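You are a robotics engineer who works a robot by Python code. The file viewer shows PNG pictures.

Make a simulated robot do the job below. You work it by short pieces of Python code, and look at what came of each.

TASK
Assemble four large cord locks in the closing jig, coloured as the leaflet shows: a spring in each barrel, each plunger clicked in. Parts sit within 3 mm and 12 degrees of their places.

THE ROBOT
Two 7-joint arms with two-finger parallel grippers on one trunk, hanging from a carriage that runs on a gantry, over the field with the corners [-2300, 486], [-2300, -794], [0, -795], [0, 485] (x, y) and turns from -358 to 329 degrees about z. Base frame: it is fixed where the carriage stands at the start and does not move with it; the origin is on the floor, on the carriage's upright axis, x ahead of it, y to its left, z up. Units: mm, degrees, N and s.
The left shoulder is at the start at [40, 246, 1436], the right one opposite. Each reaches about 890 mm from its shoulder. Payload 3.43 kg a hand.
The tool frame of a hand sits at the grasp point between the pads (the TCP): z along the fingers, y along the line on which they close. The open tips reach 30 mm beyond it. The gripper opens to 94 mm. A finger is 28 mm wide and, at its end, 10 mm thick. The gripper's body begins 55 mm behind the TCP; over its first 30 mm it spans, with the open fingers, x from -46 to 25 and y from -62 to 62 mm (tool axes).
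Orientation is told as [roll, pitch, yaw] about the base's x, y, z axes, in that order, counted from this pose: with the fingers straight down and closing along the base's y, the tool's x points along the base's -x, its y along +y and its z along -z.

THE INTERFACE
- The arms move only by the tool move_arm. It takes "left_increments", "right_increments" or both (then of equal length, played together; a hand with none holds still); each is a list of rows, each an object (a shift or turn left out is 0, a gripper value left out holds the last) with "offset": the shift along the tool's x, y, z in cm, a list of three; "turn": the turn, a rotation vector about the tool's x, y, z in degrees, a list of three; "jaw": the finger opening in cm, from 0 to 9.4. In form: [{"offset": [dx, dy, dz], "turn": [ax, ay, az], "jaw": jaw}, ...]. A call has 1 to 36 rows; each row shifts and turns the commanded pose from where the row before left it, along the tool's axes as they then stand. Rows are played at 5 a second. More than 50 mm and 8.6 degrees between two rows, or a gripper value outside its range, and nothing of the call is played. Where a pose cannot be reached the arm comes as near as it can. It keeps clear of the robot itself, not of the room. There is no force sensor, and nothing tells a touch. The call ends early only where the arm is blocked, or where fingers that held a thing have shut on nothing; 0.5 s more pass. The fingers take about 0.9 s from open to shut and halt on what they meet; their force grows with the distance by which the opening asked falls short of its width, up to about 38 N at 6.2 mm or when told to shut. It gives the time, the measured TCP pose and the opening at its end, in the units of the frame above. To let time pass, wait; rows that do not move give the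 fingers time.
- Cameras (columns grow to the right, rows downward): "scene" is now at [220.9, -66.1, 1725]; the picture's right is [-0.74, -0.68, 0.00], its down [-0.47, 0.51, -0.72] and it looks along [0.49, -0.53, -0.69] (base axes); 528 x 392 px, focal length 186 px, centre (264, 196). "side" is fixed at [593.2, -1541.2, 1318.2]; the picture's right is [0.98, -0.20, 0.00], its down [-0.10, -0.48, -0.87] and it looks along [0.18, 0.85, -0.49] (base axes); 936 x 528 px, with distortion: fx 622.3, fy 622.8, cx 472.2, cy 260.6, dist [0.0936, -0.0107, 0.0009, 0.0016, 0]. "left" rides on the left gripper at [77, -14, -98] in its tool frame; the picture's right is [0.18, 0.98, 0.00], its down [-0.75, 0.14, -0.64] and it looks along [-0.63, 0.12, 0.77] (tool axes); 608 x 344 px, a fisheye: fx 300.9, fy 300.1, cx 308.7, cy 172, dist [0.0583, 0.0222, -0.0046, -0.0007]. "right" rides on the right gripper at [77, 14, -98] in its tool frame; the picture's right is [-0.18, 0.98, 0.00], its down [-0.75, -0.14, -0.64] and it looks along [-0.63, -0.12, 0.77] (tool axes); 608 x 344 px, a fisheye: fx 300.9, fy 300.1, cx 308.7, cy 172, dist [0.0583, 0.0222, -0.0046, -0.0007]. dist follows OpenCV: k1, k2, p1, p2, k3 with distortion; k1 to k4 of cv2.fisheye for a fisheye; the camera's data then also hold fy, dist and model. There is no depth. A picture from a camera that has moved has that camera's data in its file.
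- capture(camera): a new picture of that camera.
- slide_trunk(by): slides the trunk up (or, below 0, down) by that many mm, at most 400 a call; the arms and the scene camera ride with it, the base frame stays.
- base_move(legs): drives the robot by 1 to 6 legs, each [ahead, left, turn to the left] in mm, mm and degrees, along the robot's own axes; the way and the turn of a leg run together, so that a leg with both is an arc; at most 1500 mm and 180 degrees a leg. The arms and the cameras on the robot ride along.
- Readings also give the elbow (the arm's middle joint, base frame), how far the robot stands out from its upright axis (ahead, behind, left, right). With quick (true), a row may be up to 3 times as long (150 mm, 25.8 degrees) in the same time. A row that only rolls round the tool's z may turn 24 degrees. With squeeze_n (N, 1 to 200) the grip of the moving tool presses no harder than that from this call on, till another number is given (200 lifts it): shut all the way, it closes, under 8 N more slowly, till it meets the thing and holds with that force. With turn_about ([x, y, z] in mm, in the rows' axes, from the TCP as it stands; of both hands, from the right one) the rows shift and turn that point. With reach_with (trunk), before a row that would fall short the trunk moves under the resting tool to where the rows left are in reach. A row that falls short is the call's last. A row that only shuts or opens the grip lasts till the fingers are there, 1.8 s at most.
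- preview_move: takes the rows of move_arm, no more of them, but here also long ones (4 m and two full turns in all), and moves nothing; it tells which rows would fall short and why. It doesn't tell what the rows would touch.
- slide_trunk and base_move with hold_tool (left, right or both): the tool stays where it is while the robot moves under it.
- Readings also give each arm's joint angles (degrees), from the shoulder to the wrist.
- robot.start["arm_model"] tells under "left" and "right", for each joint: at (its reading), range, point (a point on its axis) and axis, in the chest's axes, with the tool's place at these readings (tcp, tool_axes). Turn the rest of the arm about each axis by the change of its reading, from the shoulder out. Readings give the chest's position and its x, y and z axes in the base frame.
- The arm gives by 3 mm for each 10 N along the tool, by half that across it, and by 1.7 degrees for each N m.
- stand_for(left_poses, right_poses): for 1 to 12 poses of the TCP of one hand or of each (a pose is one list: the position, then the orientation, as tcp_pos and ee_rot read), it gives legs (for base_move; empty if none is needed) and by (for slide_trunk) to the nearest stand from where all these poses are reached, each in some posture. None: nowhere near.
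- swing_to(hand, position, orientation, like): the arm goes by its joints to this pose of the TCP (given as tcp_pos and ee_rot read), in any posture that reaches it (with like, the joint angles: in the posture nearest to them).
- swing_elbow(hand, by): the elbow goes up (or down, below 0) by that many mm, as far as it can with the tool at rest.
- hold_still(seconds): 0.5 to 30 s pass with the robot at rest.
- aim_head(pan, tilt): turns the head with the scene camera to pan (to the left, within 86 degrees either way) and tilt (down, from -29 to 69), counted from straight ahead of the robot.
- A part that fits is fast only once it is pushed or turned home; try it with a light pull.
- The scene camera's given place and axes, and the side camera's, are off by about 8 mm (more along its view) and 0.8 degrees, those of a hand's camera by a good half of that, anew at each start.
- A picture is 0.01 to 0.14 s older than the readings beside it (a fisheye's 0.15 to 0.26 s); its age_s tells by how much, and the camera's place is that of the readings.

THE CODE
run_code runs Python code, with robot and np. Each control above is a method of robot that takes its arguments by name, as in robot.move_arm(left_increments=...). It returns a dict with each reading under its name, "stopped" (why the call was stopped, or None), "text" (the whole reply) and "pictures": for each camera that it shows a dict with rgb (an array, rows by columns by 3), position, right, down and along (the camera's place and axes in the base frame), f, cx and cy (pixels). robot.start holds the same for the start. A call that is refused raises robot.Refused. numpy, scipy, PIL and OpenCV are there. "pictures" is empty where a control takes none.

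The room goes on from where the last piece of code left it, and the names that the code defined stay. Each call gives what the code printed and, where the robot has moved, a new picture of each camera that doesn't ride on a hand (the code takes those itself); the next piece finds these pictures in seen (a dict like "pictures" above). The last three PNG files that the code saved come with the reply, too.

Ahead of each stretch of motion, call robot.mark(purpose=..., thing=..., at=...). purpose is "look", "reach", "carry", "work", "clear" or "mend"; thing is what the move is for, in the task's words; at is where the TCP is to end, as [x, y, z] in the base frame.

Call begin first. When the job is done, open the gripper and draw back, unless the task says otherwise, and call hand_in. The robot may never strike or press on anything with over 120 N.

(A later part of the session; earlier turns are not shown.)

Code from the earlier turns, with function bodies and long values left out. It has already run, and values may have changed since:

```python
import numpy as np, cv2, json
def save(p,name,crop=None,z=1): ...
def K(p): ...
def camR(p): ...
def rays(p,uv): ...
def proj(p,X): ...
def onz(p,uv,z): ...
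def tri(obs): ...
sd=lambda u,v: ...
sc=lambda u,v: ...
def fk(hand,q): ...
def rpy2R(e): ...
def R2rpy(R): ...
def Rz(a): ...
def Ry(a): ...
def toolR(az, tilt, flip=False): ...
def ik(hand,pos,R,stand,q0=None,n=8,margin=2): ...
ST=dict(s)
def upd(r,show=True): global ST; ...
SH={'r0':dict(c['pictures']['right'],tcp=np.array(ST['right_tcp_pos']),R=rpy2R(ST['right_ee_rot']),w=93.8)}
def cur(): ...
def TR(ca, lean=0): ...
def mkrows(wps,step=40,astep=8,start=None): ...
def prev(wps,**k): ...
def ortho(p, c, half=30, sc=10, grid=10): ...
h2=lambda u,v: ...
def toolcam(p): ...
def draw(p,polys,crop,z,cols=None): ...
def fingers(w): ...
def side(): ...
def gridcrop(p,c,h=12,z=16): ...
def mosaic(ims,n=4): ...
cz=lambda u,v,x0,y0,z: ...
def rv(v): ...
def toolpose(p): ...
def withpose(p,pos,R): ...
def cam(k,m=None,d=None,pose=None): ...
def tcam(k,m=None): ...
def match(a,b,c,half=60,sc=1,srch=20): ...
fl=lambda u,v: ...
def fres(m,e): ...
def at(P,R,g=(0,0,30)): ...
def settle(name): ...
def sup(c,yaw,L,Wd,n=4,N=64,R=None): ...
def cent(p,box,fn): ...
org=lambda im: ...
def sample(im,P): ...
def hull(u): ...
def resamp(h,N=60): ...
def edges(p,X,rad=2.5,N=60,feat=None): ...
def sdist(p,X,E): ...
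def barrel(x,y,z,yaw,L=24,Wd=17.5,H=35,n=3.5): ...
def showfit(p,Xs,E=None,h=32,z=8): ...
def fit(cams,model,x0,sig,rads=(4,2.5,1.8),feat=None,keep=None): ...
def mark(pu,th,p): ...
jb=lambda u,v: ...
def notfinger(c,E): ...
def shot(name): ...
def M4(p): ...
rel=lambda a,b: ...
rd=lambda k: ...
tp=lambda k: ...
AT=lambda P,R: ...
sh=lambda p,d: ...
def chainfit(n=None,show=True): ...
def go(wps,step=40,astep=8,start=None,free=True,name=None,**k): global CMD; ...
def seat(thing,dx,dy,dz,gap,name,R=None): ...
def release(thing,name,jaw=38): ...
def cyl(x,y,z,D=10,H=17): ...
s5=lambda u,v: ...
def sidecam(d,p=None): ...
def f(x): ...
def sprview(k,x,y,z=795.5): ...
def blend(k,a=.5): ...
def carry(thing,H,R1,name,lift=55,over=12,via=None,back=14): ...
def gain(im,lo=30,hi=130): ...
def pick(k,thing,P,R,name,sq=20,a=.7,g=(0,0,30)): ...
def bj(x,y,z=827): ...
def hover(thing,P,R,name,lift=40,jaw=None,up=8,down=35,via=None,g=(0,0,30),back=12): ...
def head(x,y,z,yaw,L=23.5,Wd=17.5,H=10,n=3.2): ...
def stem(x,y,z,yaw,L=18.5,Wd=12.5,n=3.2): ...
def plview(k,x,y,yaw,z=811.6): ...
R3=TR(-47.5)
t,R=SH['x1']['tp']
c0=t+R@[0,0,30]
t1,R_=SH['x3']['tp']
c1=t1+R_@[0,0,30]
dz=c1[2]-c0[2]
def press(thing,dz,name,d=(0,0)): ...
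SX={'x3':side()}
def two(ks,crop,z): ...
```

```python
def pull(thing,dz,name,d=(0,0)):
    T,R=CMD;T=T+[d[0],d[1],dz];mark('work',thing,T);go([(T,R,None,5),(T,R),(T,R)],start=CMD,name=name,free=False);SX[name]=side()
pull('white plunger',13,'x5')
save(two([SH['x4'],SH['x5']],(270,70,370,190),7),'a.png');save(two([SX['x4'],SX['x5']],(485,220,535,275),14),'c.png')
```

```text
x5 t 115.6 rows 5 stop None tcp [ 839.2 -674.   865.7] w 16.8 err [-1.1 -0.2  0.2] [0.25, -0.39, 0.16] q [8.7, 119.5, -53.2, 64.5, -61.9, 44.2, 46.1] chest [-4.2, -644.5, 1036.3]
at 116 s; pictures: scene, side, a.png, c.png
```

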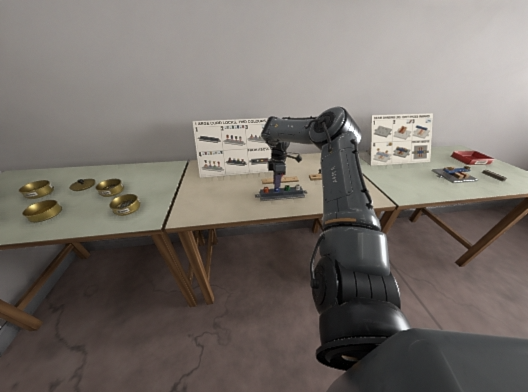

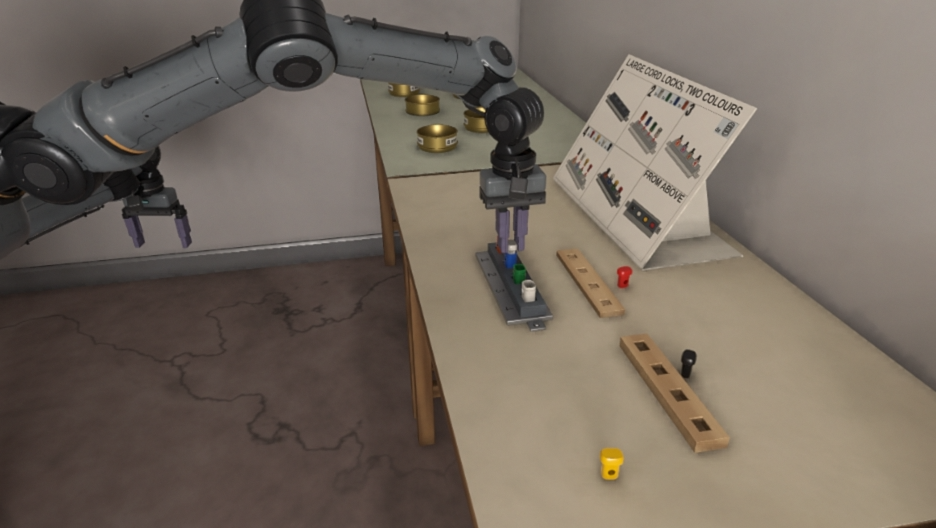

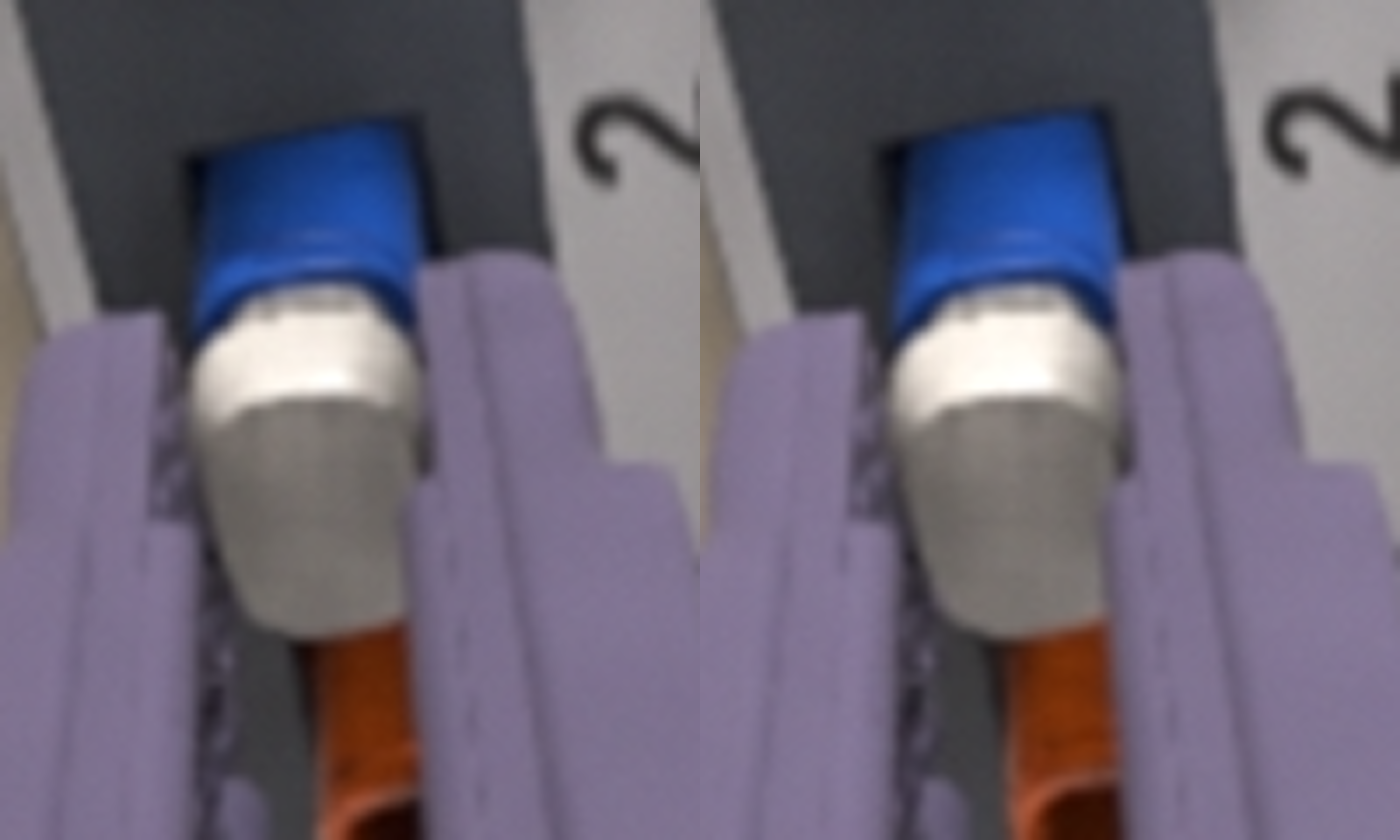

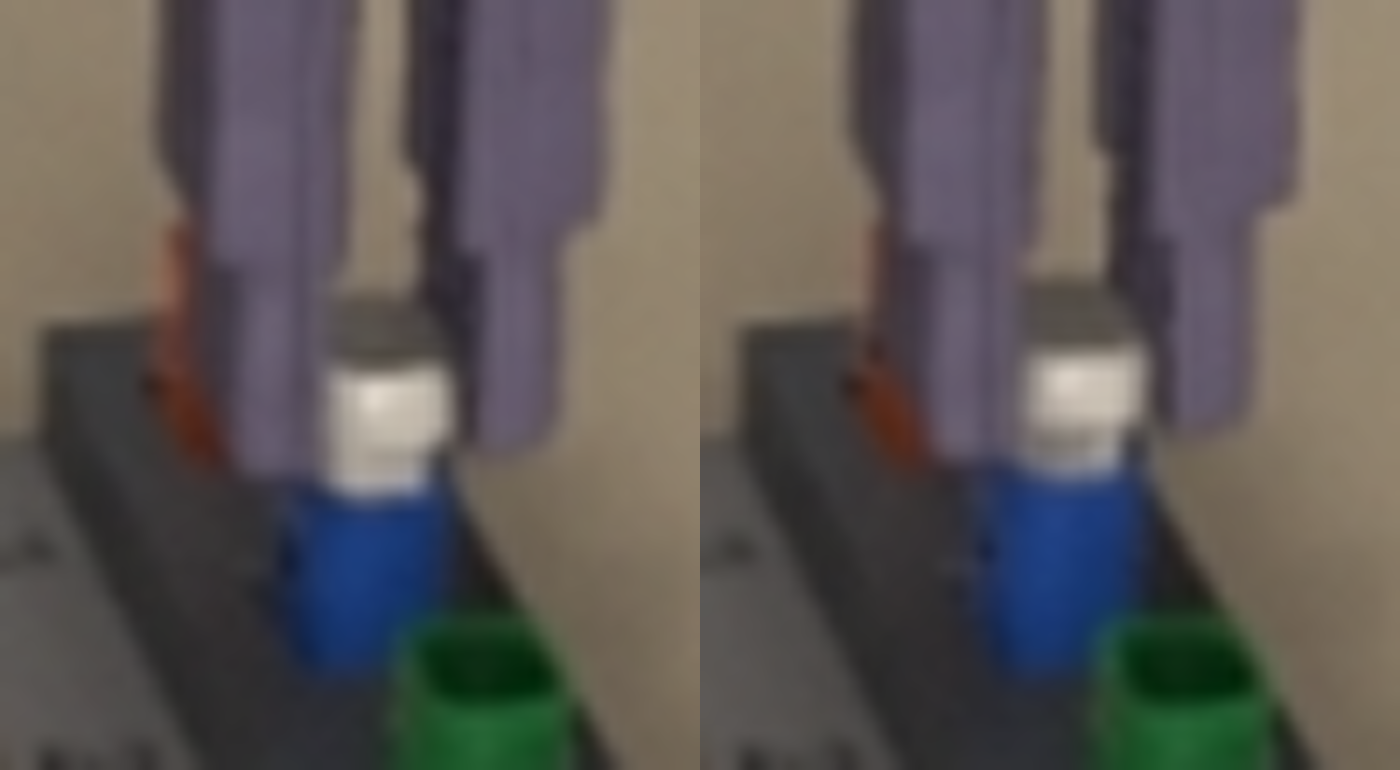

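```python
def setdown(thing,dz,name,jaw=32):
    T,R=CMD;T=T+[0,0,-dz];mark('clear',thing,T);go([(T,R),(T,R),(T,R,jaw)],start=CMD,name=name)
setdown('white plunger',4.5,'x6')
G3=(-5,0,30);R3=TR(-15,25)
save(hover('yellow plunger',[833,-1101,828],R3,'y0',lift=28,up=10,down=26,g=G3),'a.png',z=2)
save(plview('y0',833,-1101,-15),'b.png');save(side(),'c.png',(475,215,555,315),9)
```

```text
x6 t 116.8 rows 3 stop None tcp [ 839.4 -675.1  860.3] w 31.7 err [-0.9 -1.3 -0.7] [0.1, 0.1, 0.1] q [8.2, 119.1, -53.2, 64.2, -61.9, 44.3, 46.0] chest [-4.4, -644.7, 1036.3]
18 every row is in reach
y0 t 120.2 rows 17 stop None tcp [  827.3 -1100.    857.4] w 31.7 err [ 2.1 -1.1  0.1] [0.01, -0.1, -0.1] q [49.8, 131.6, -127.1, 52.5, -9.8, 40.9, -35.0] chest [-4.6, -644.9, 1036.3]
[  835.2 -1102.1   828.2]
at 120 s; pictures: scene, side, a.png, b.png, c.png
```

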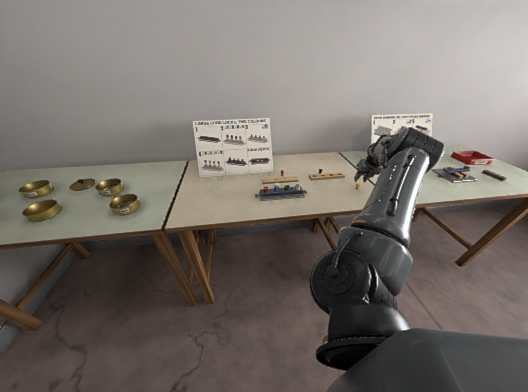

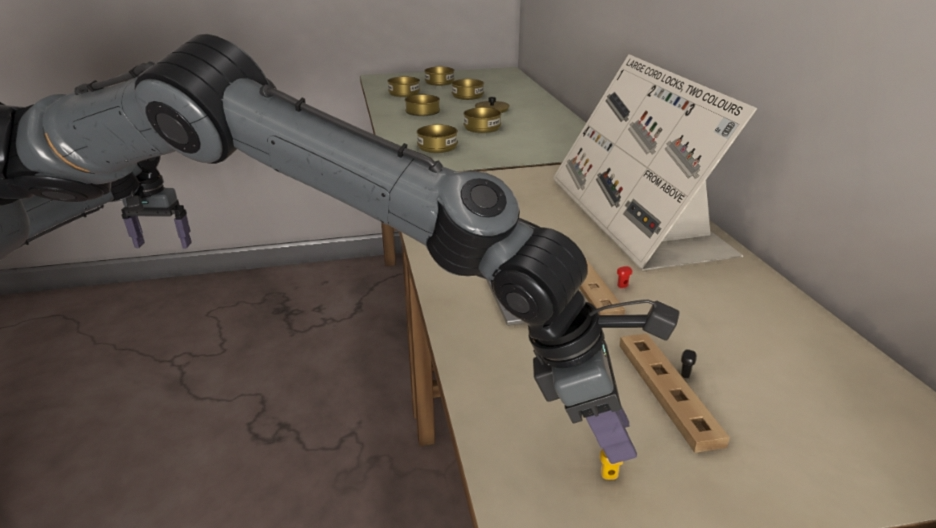

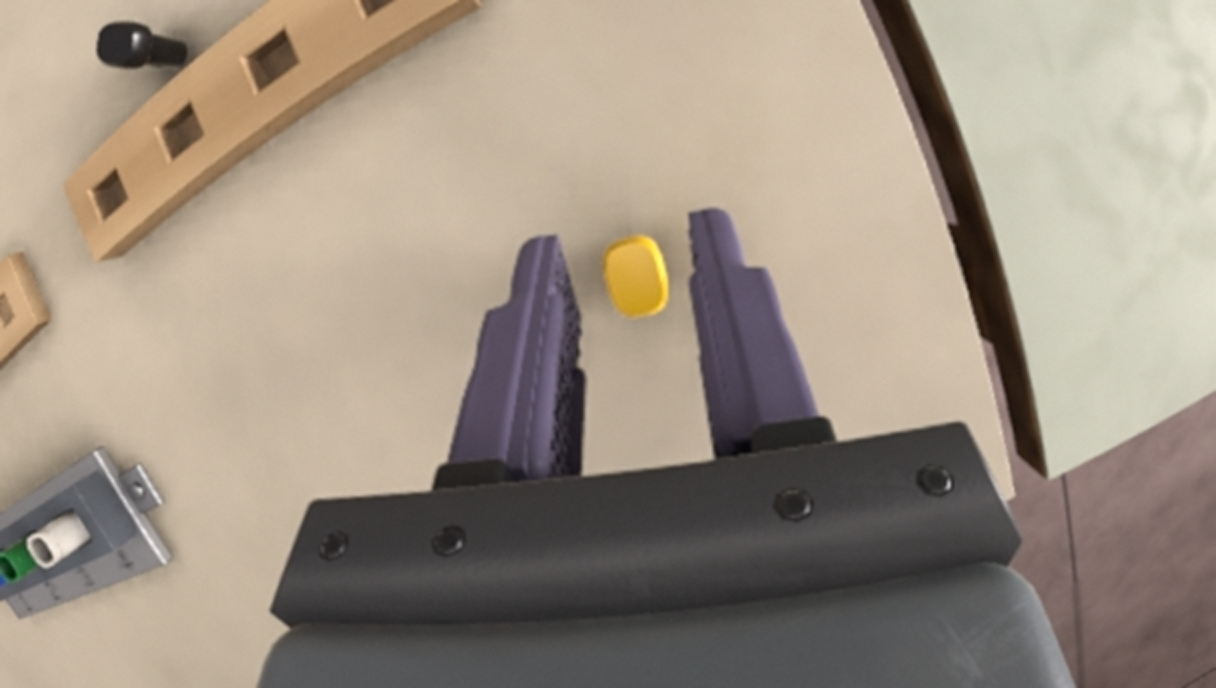

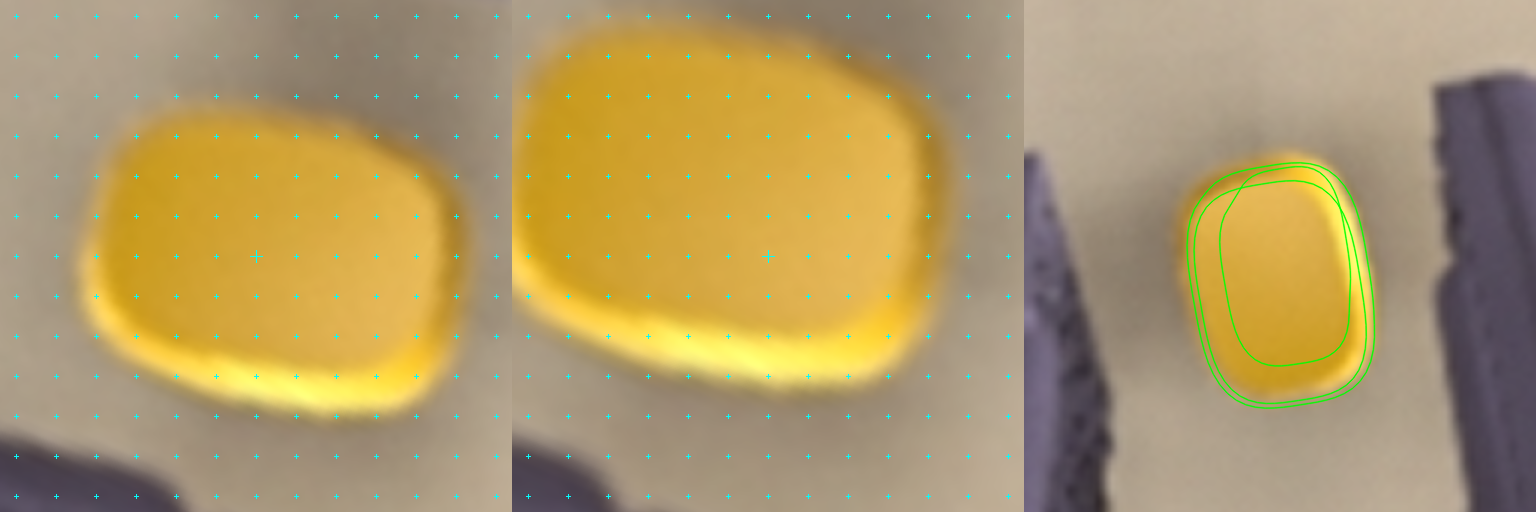

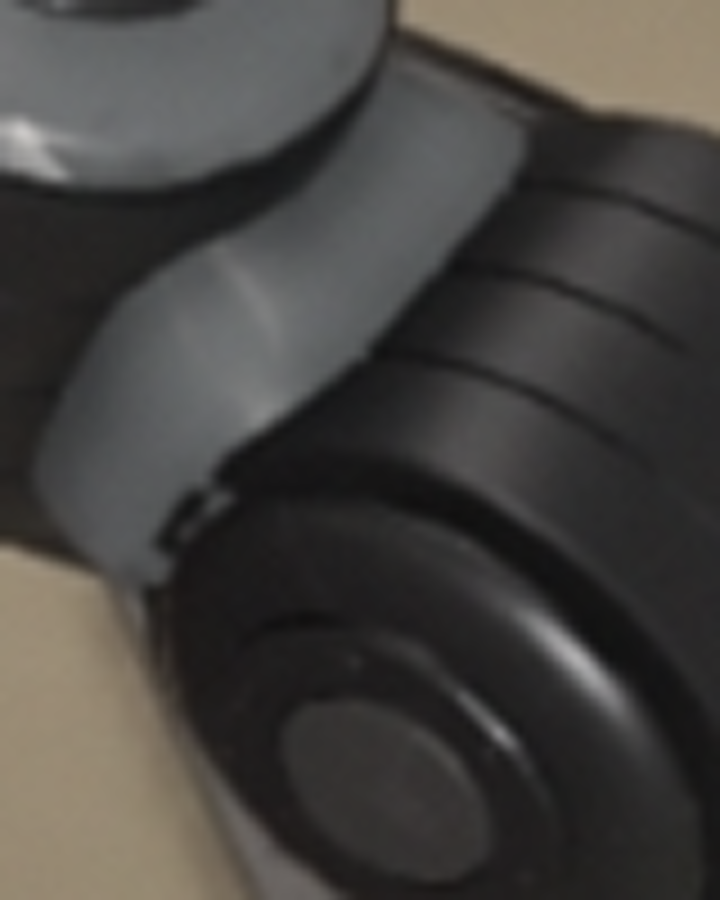

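```python
xy,i1,_=fit([cam('y0')],head,[834,-1100.8,811.6,-14,23.5,17.8,10,3.2],[3,3,.01,10,1,1,.01,.5],keep=notfinger)
R3=TR(xy[3],25);G=pick('y0','yellow plunger',[xy[0],xy[1],804],R3,'y1',sq=38,g=G3)
t,R=SH['y1']['tp'];c0=t+R@G3;print(c0)
save(plview('y1',c0[0],c0[1],xy[3]),'a.png')
if 15<ST['right_gripper_width']<19.5:
    R1=TR(-90,25)
    carry('yellow plunger',at([840.3,-724.8,857.5],R1,G3),R1,'y2',lift=58,over=9)
    t1,R_=SH['y2']['tp'];c1=t1+R_@G3;dz=c1[2]-c0[2];print(c1,778.6+dz)
    xh,i1,_=fit([cam('y2')],head,np.r_[c1[:2],811.6+dz,-90,xy[4:]],[3,3,.01,10,.01,.01,.01,.01],keep=notfinger)
    save(mosaic([ortho(cam('y2'),[840,-725,z],15,20,2.5) for z in(827,811.6+dz)]+[ortho(cam('y2'),[840,-777,827],15,20,2.5)]+[ortho(cam('x0'),[840,y,827],15,20,2.5) for y in(-725,-777)]+[cv2.resize(i1[0],(600,600))],3),'b.png');save(side(),'c.png',(485,220,555,290),12)
```

```text
fit [834.0, -1100.94, 811.6, -9.24, 23.25, 17.73, 10.0, 2.94] med [0.11]
y1 t 121.9 rows 4 stop None tcp [  824.7 -1099.    833. ] w 16.9 err [-1.3  0.7 -0.3] [-0.01, -0.02, 0.28] q [54.0, 131.0, -130.8, 51.7, -6.3, 40.9, -39.9] chest [-4.6, -644.8, 1036.3]
[  832.8 -1100.2   803.7]
20 every row is in reach
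y2 t 125.8 rows 19 stop None tcp [ 839.5 -717.1  885.8] w 16.9 err [-0.8 -0.4 -1. ] [-0.01, -0.04, 0.15] q [-18.7, 124.1, -46.6, 61.5, -67.8, 43.4, 44.1] chest [-4.6, -644.8, 1036.2]
[ 839.6 -725.3  856.5] 831.4009880857011
 fit [839.45, -726.91, 864.4, -88.19, 23.26, 17.73, 10.0, 2.94] med [0.34]
at 126 s; pictures: scene, side, a.png, b.png, c.png
```

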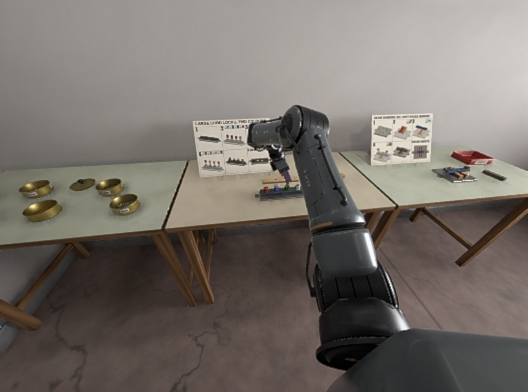

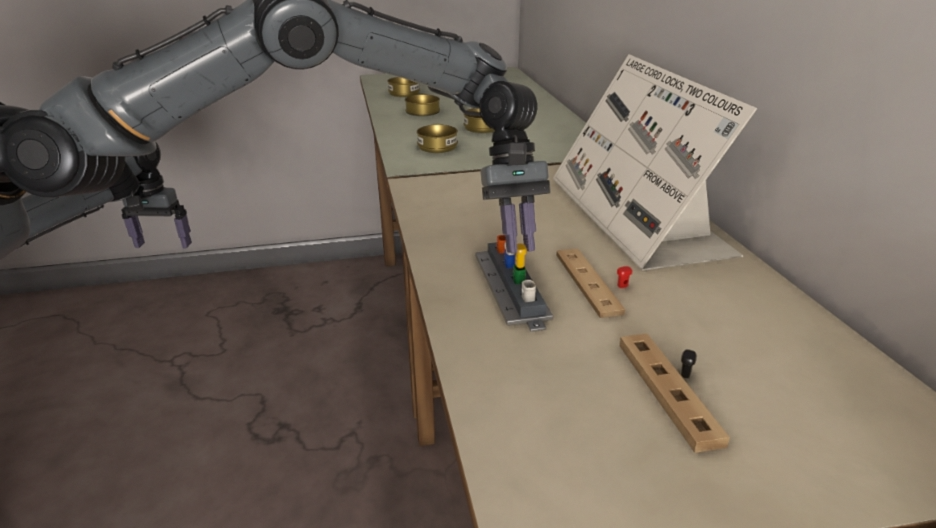

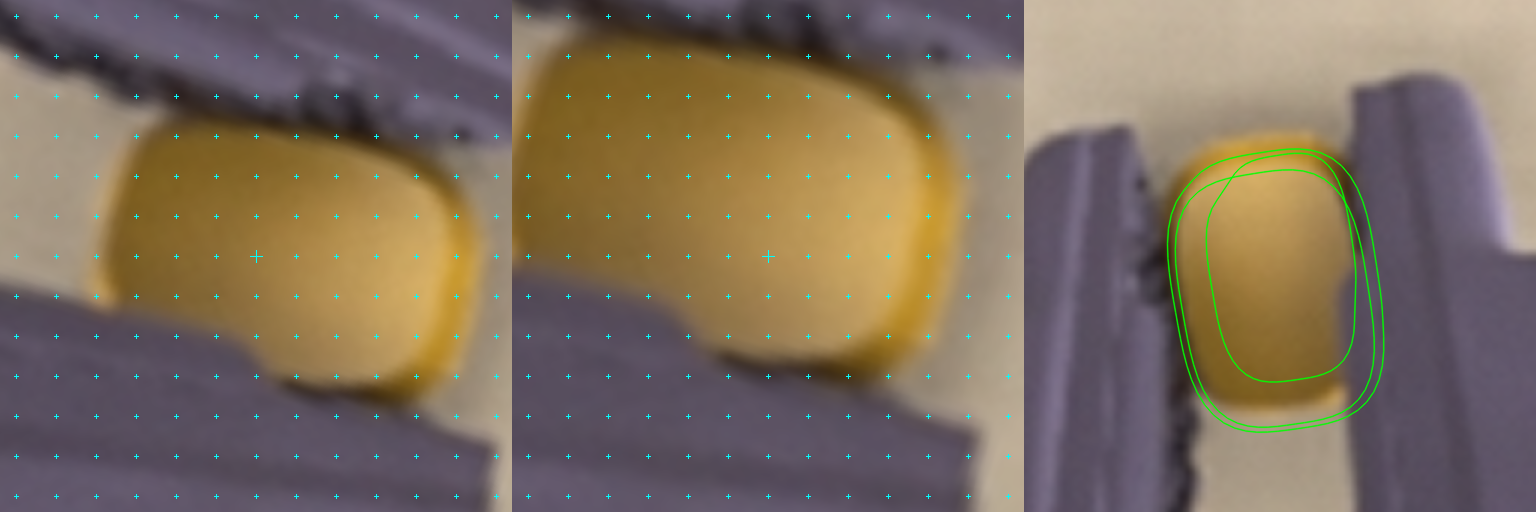

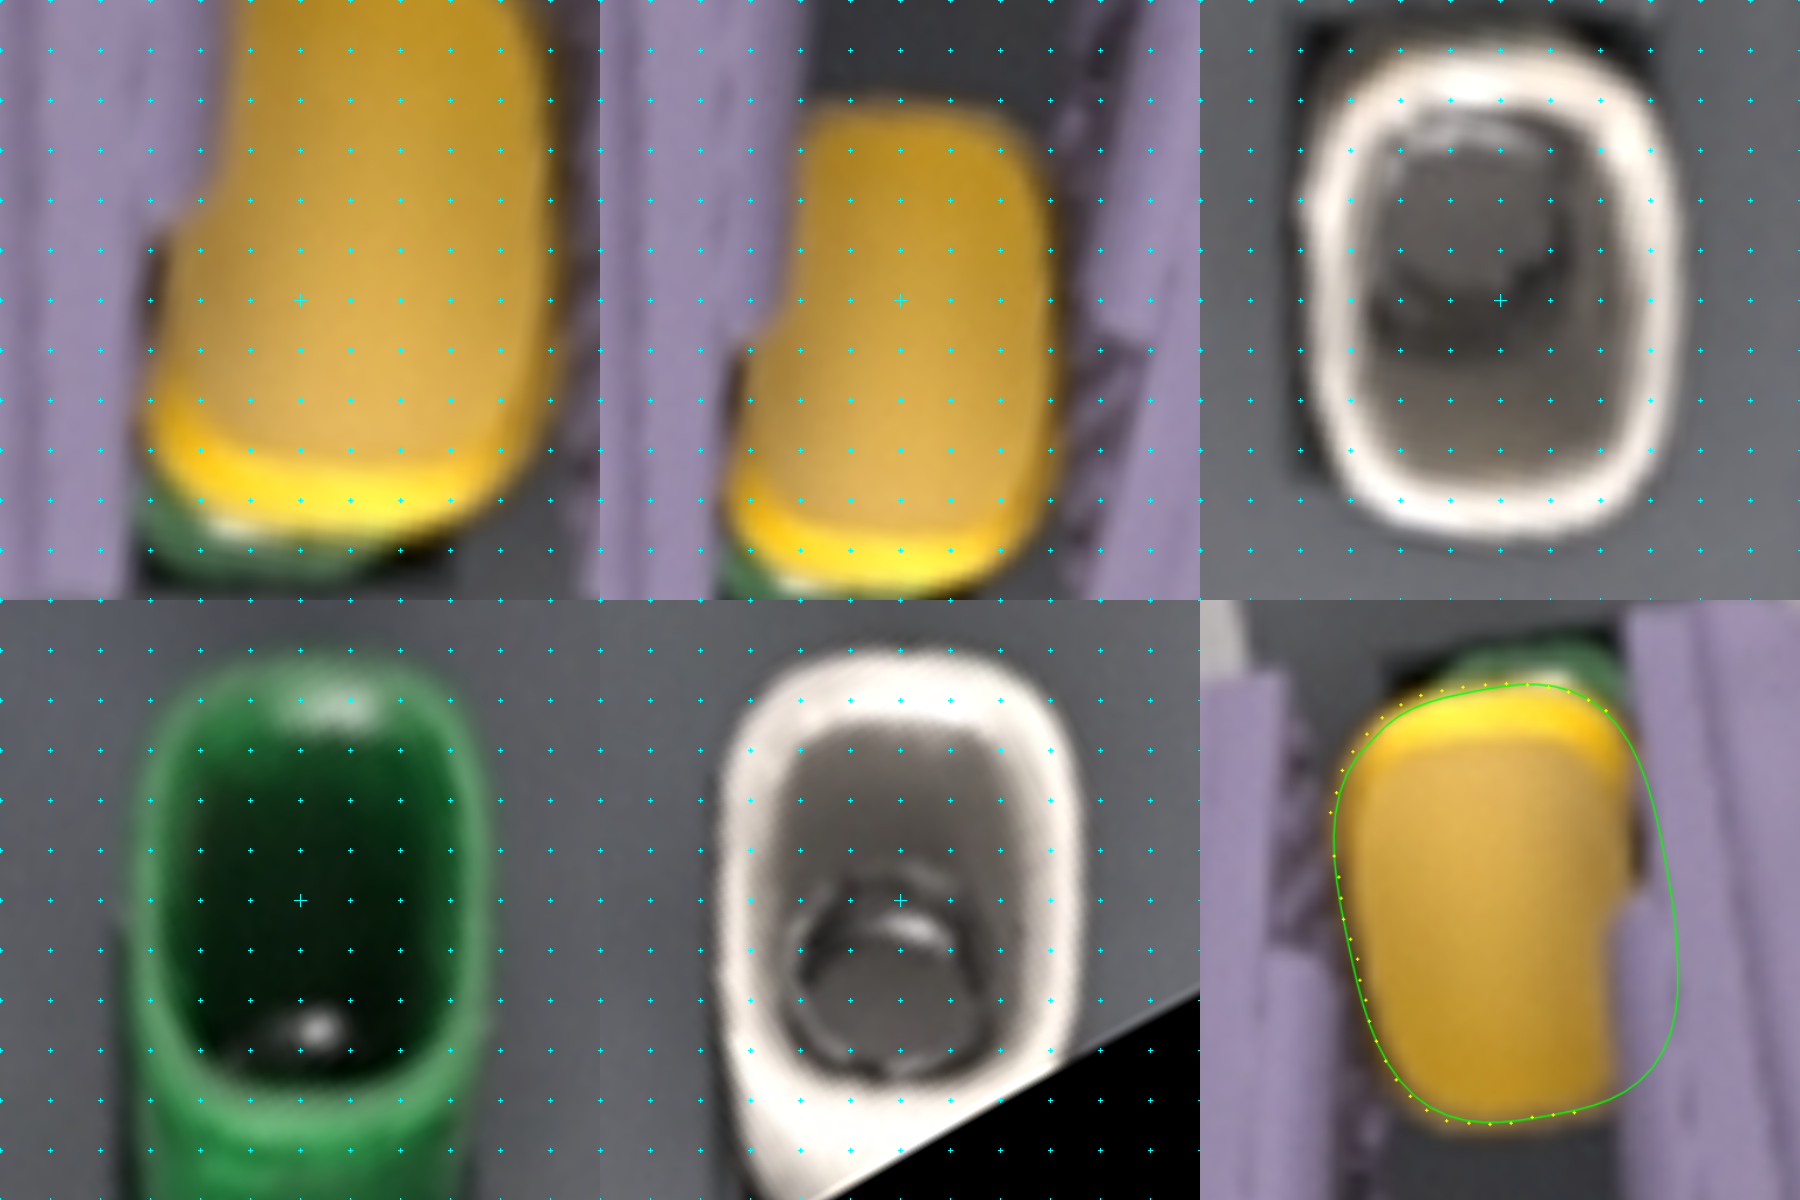

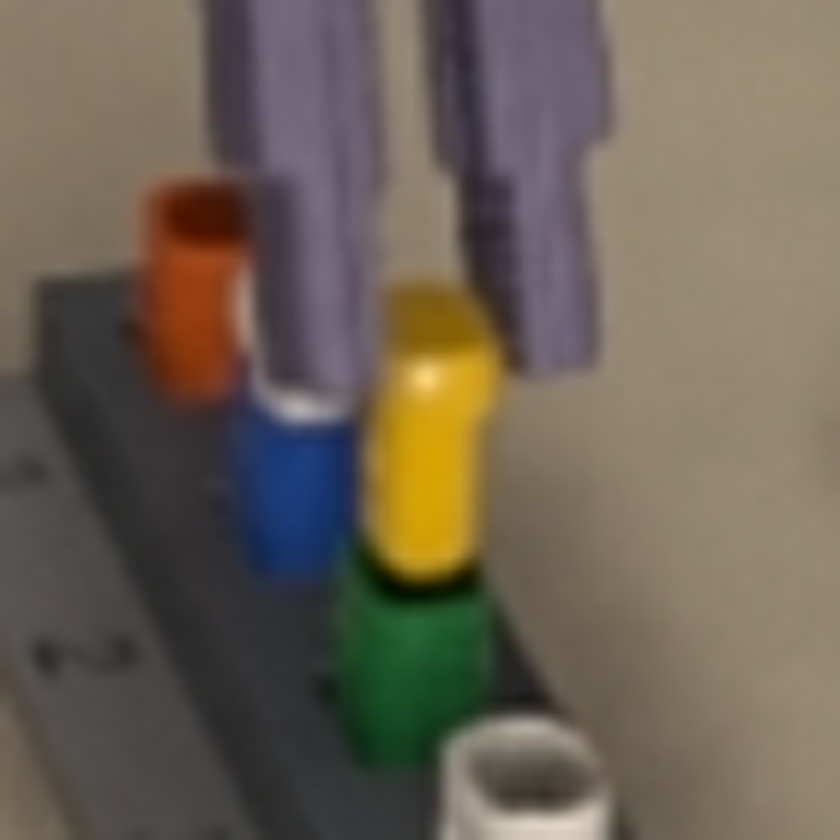

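```python
r=seat('yellow plunger',.7,2.0,21,4.4,'y3');SX['y3']=side()
e=SH['y2']['tp'][0][2]-SH['y3']['tp'][0][2];print('went down',e)
if e>18.8:
    press('yellow plunger',10.3,'y4',(0,-1.5));SX['y4']=side()
    pull('yellow plunger',12.5,'y5',(0,1.5))
    save(two([SH[k] for k in('y3','y4','y5')],(270,80,360,190),6),'a.png');save(two([SX[k] for k in('y3','y4','y5')],(498,235,543,290),12),'c.png')
else: save(SH['y3'],'a.png',(250,60,380,200),6);save(side(),'c.png',(485,220,555,290),12)
```

```text
y3 t 127.7 rows 9 stop None tcp [ 839.7 -715.1  866.8] w 16.9 err [-1.3 -0.4  1. ] [-0.05, -0.04, 0.19] q [-19.5, 122.5, -45.2, 61.7, -67.1, 41.7, 45.6] chest [-4.6, -644.8, 1036.2]
went down 19.06385095402561
y4 t 129.0 rows 6 stop None tcp [ 841.3 -715.7  862.3] w 16.9 err [0.3 0.5 6.7] [-0.24, 0.08, -0.03] q [-19.8, 121.9, -44.9, 61.6, -67.0, 41.3, 45.7] chest [-3.7, -644.6, 1036.3]
y5 t 130.1 rows 5 stop None tcp [ 840.3 -716.5  867.9] w 16.9 err [-0.7 -1.9 -0.1] [-0.11, -0.08, 0.13] q [-19.7, 122.5, -45.1, 61.4, -67.2, 41.8, 45.3] chest [-4.6, -645.0, 1036.2]
at 130 s; pictures: scene, side, a.png, c.png
```

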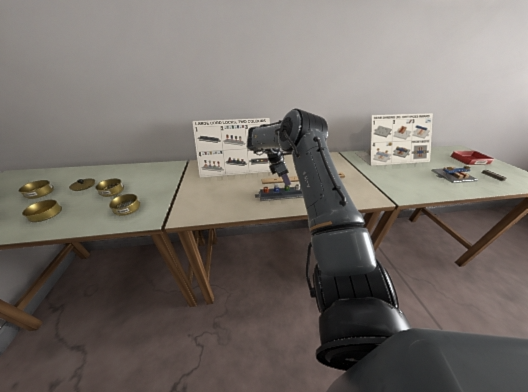

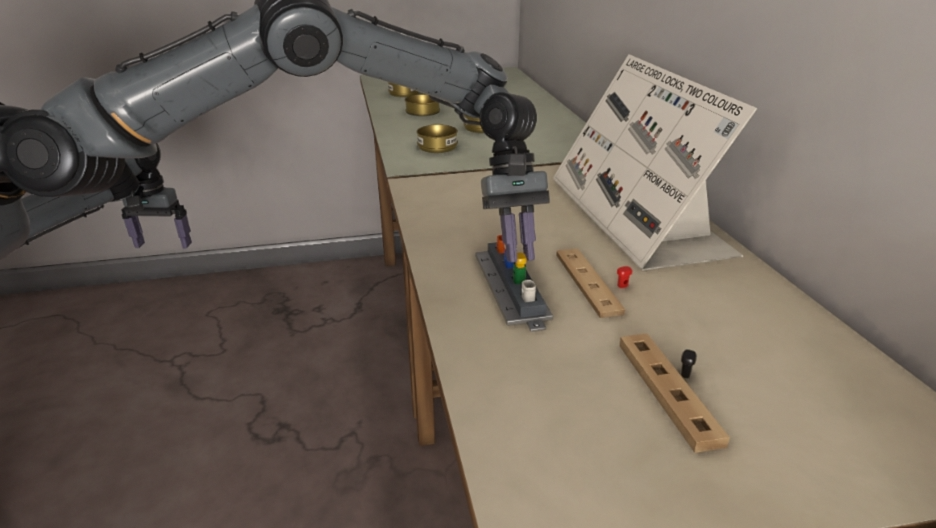

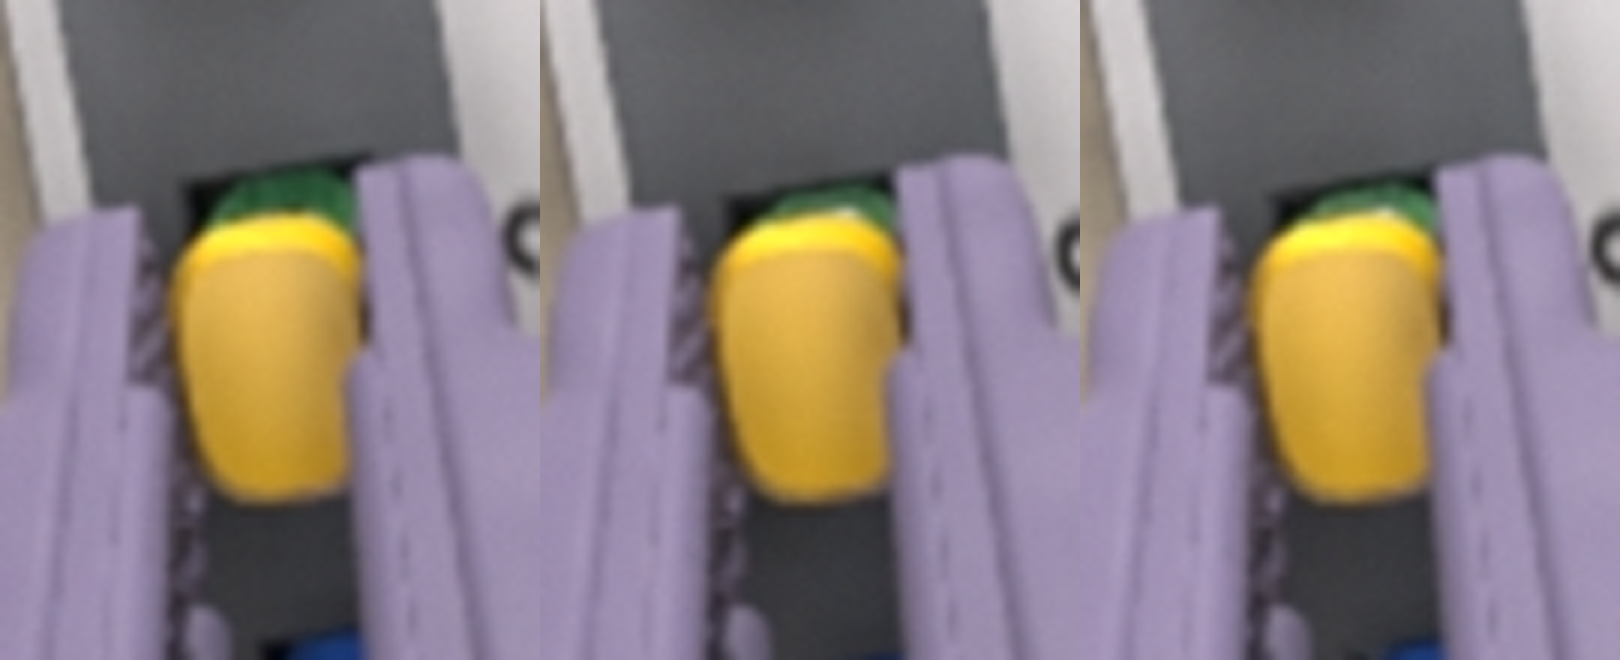

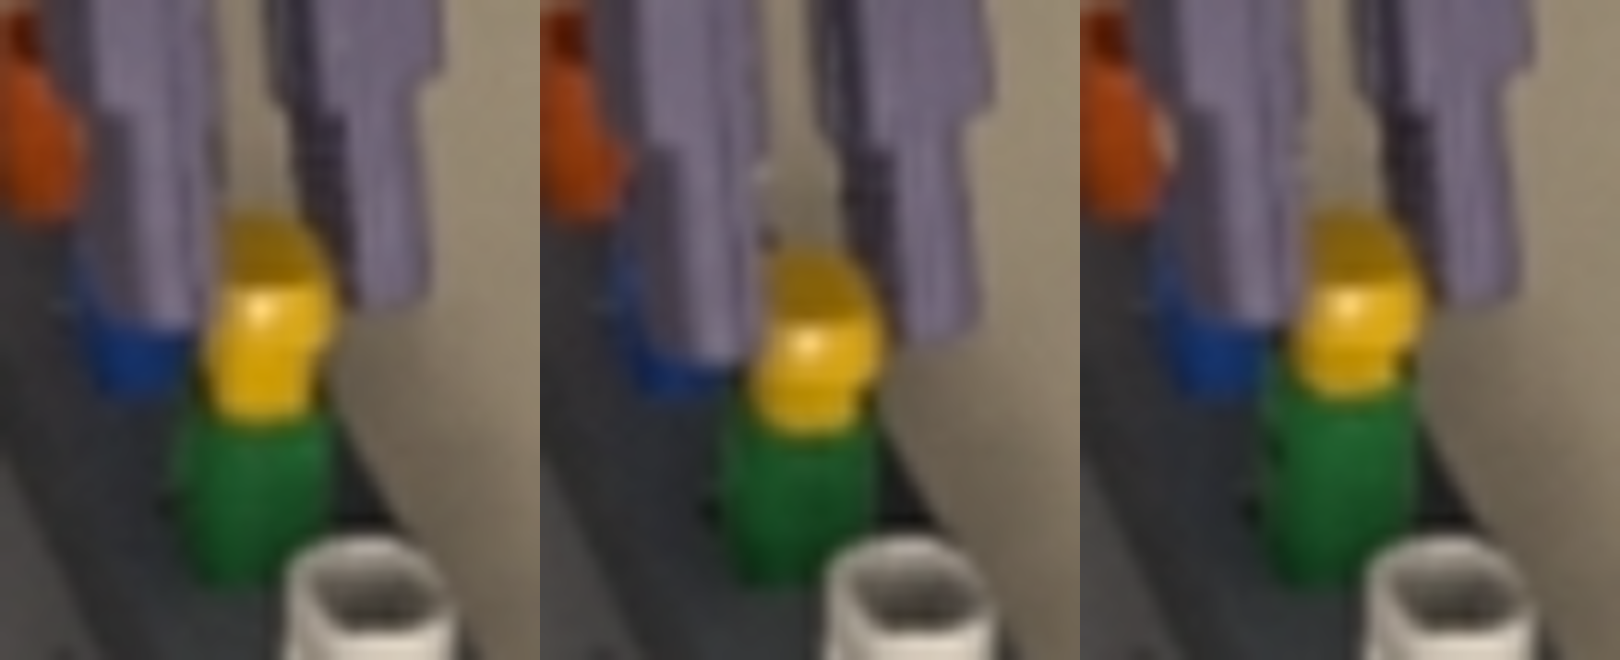

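```python
setdown('yellow plunger',6.3,'y6')
G4=(-7,0,30);R3=TR(9,35)
save(hover('red plunger',[1010.5,-741.5,828],R3,'z0',lift=27,up=14,down=26,g=G4),'a.png',z=2)
xr,i1,_=fit([cam('z0')],head,[1010.5,-741.5,811.6,9,23.3,17.7,10,3],[3,3,.01,10,1,1,.01,.5],rads=(6,4,2.5,1.8),keep=notfinger)
save(plview('z0',xr[0],xr[1],xr[3]),'b.png');save(side(),'c.png',(475,215,555,315),9)
```

```text
y6 t 131.4 rows 3 stop None tcp [ 841.2 -714.7  860.5] w 31.9 err [ 0.2 -0.1 -1.2] [-0.21, -0.0, 0.14] q [-20.3, 121.8, -44.5, 61.4, -67.0, 41.2, 45.8] chest [-4.5, -644.9, 1036.2]
20 every row is in reach
z0 t 135.3 rows 19 stop None tcp [ 999.1 -743.6  856.8] w 31.9 err [-0.1 -0.3  0.2] [0.1, 0.0, -0.23] q [4.2, 114.6, -79.1, 53.1, -1.9, 29.1, -23.1] chest [-4.6, -644.9, 1036.6]
[1010.4 -741.8  828.2]
 fit [1012.61, -742.48, 811.6, 10.35, 23.61, 17.66, 10.0, 3.01] med [0.07]
at 135 s; pictures: scene, side, a.png, b.png, c.png
```

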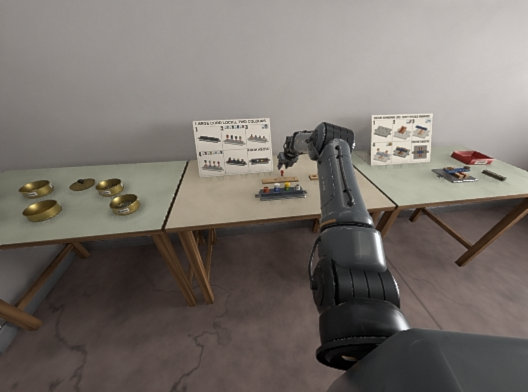

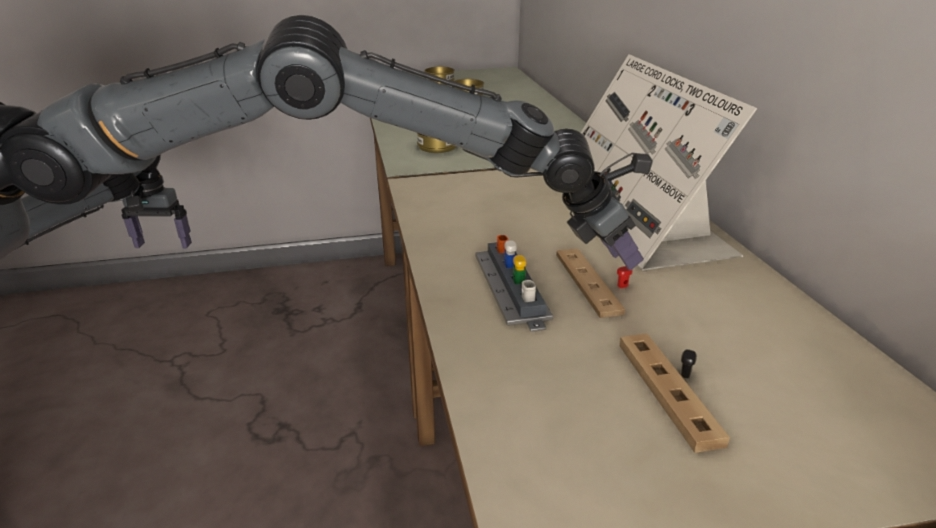

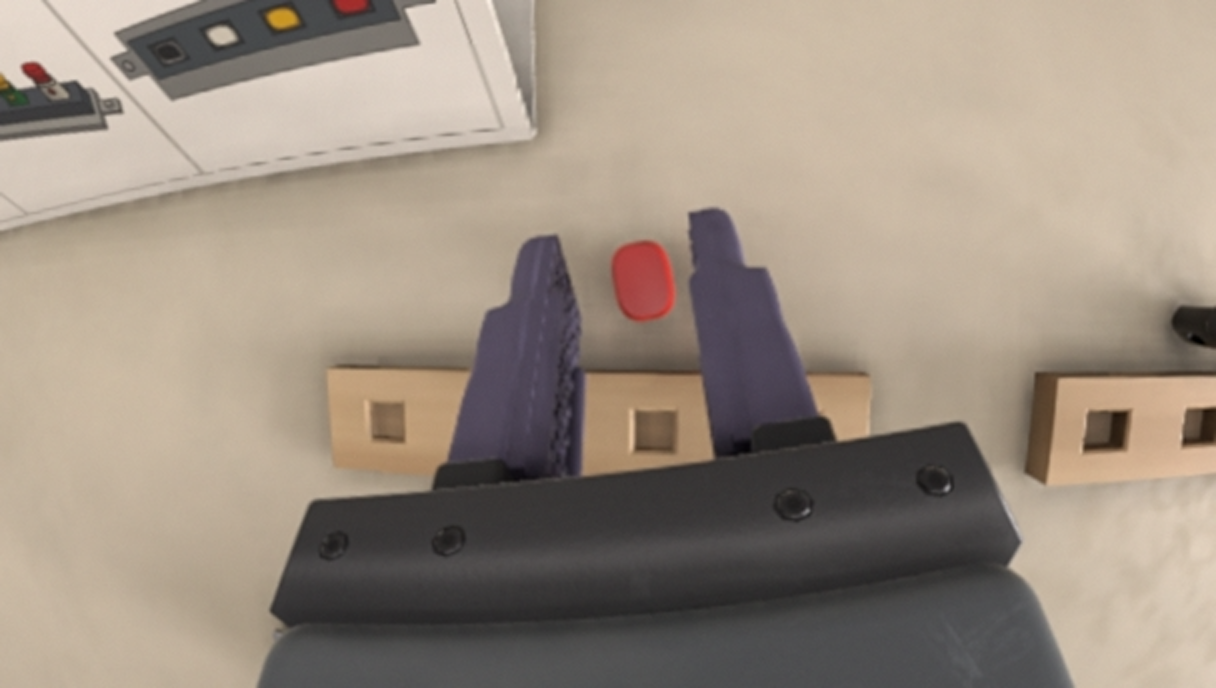

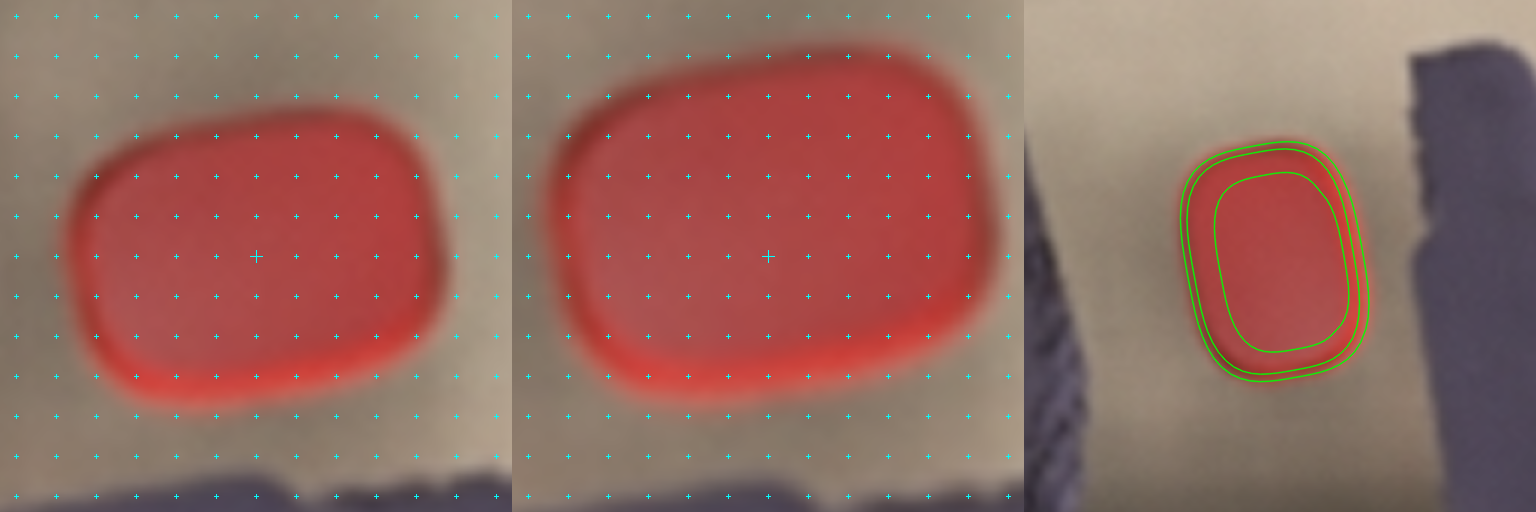

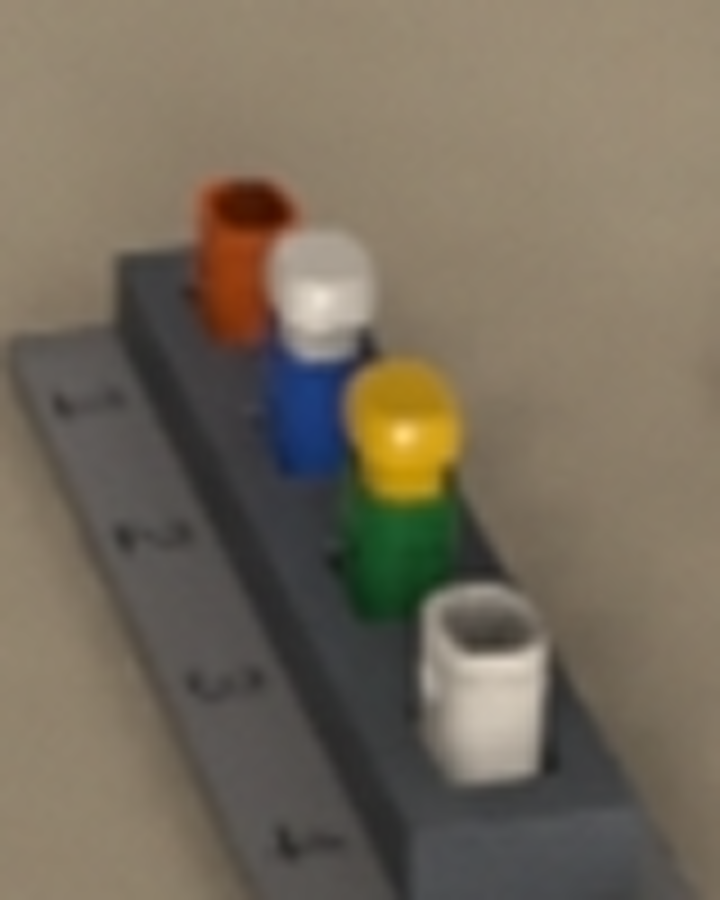

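```python
R3=TR(xr[3],35);G=pick('z0','red plunger',[xr[0],xr[1],804],R3,'z1',sq=38,g=G4)
t,R=SH['z1']['tp'];c0=t+R@G4;print(c0)
if 15<ST['right_gripper_width']<19.5:
    R1=TR(-90,35)
    carry('red plunger',at([840,-776.8,857],R1,G4),R1,'z2',lift=56,over=9)
    t1,R_=SH['z2']['tp'];c1=t1+R_@G4;dz=c1[2]-c0[2];print(c1,778.6+dz)
    xh,i1,_=fit([cam('z2')],head,np.r_[c1[:2],811.6+dz,-90,xr[4:]],[3,3,.01,10,.5,.01,.01,.01],keep=notfinger)
    save(mosaic([ortho(cam('z2'),[840,-777,811.6+dz],15,20,2.5),cv2.resize(i1[0],(600,600)),cv2.resize(side()['rgb'][255:305,505:555],(600,600),interpolation=cv2.INTER_CUBIC)],3),'b.png')
    save(mosaic([ortho(cam(k),[840,-790,803],40,10,5) for k in('y2','z2')],2),'c.png')
save(SH['z2'],'a.png',z=2)
```

```text
z1 t 136.9 rows 4 stop None tcp [1001.3 -745.   833.3] w 16.7 err [-0.  -0.5  0.8] [0.08, 0.02, -0.06] q [4.9, 111.4, -80.3, 50.7, -0.4, 28.7, -24.3] chest [-4.5, -644.8, 1036.6]
[1012.6 -742.9  804.8]
22 every row is in reach
z2 t 141.2 rows 21 stop None tcp [ 840.6 -764.8  886.4] w 16.7 err [0.6 0.5 0.8] [0.22, 0.22, 0.03] q [-22.5, 122.8, -48.8, 60.3, -70.6, 38.9, 40.9] chest [-4.7, -644.9, 1036.0]
[ 840.5 -776.1  857.8] 831.598692809712
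 fit [840.23, -775.52, 864.6, -87.45, 24.01, 17.66, 10.0, 3.01] med [0.19]
at 141 s; pictures: scene, side, b.png, c.png, a.png
```

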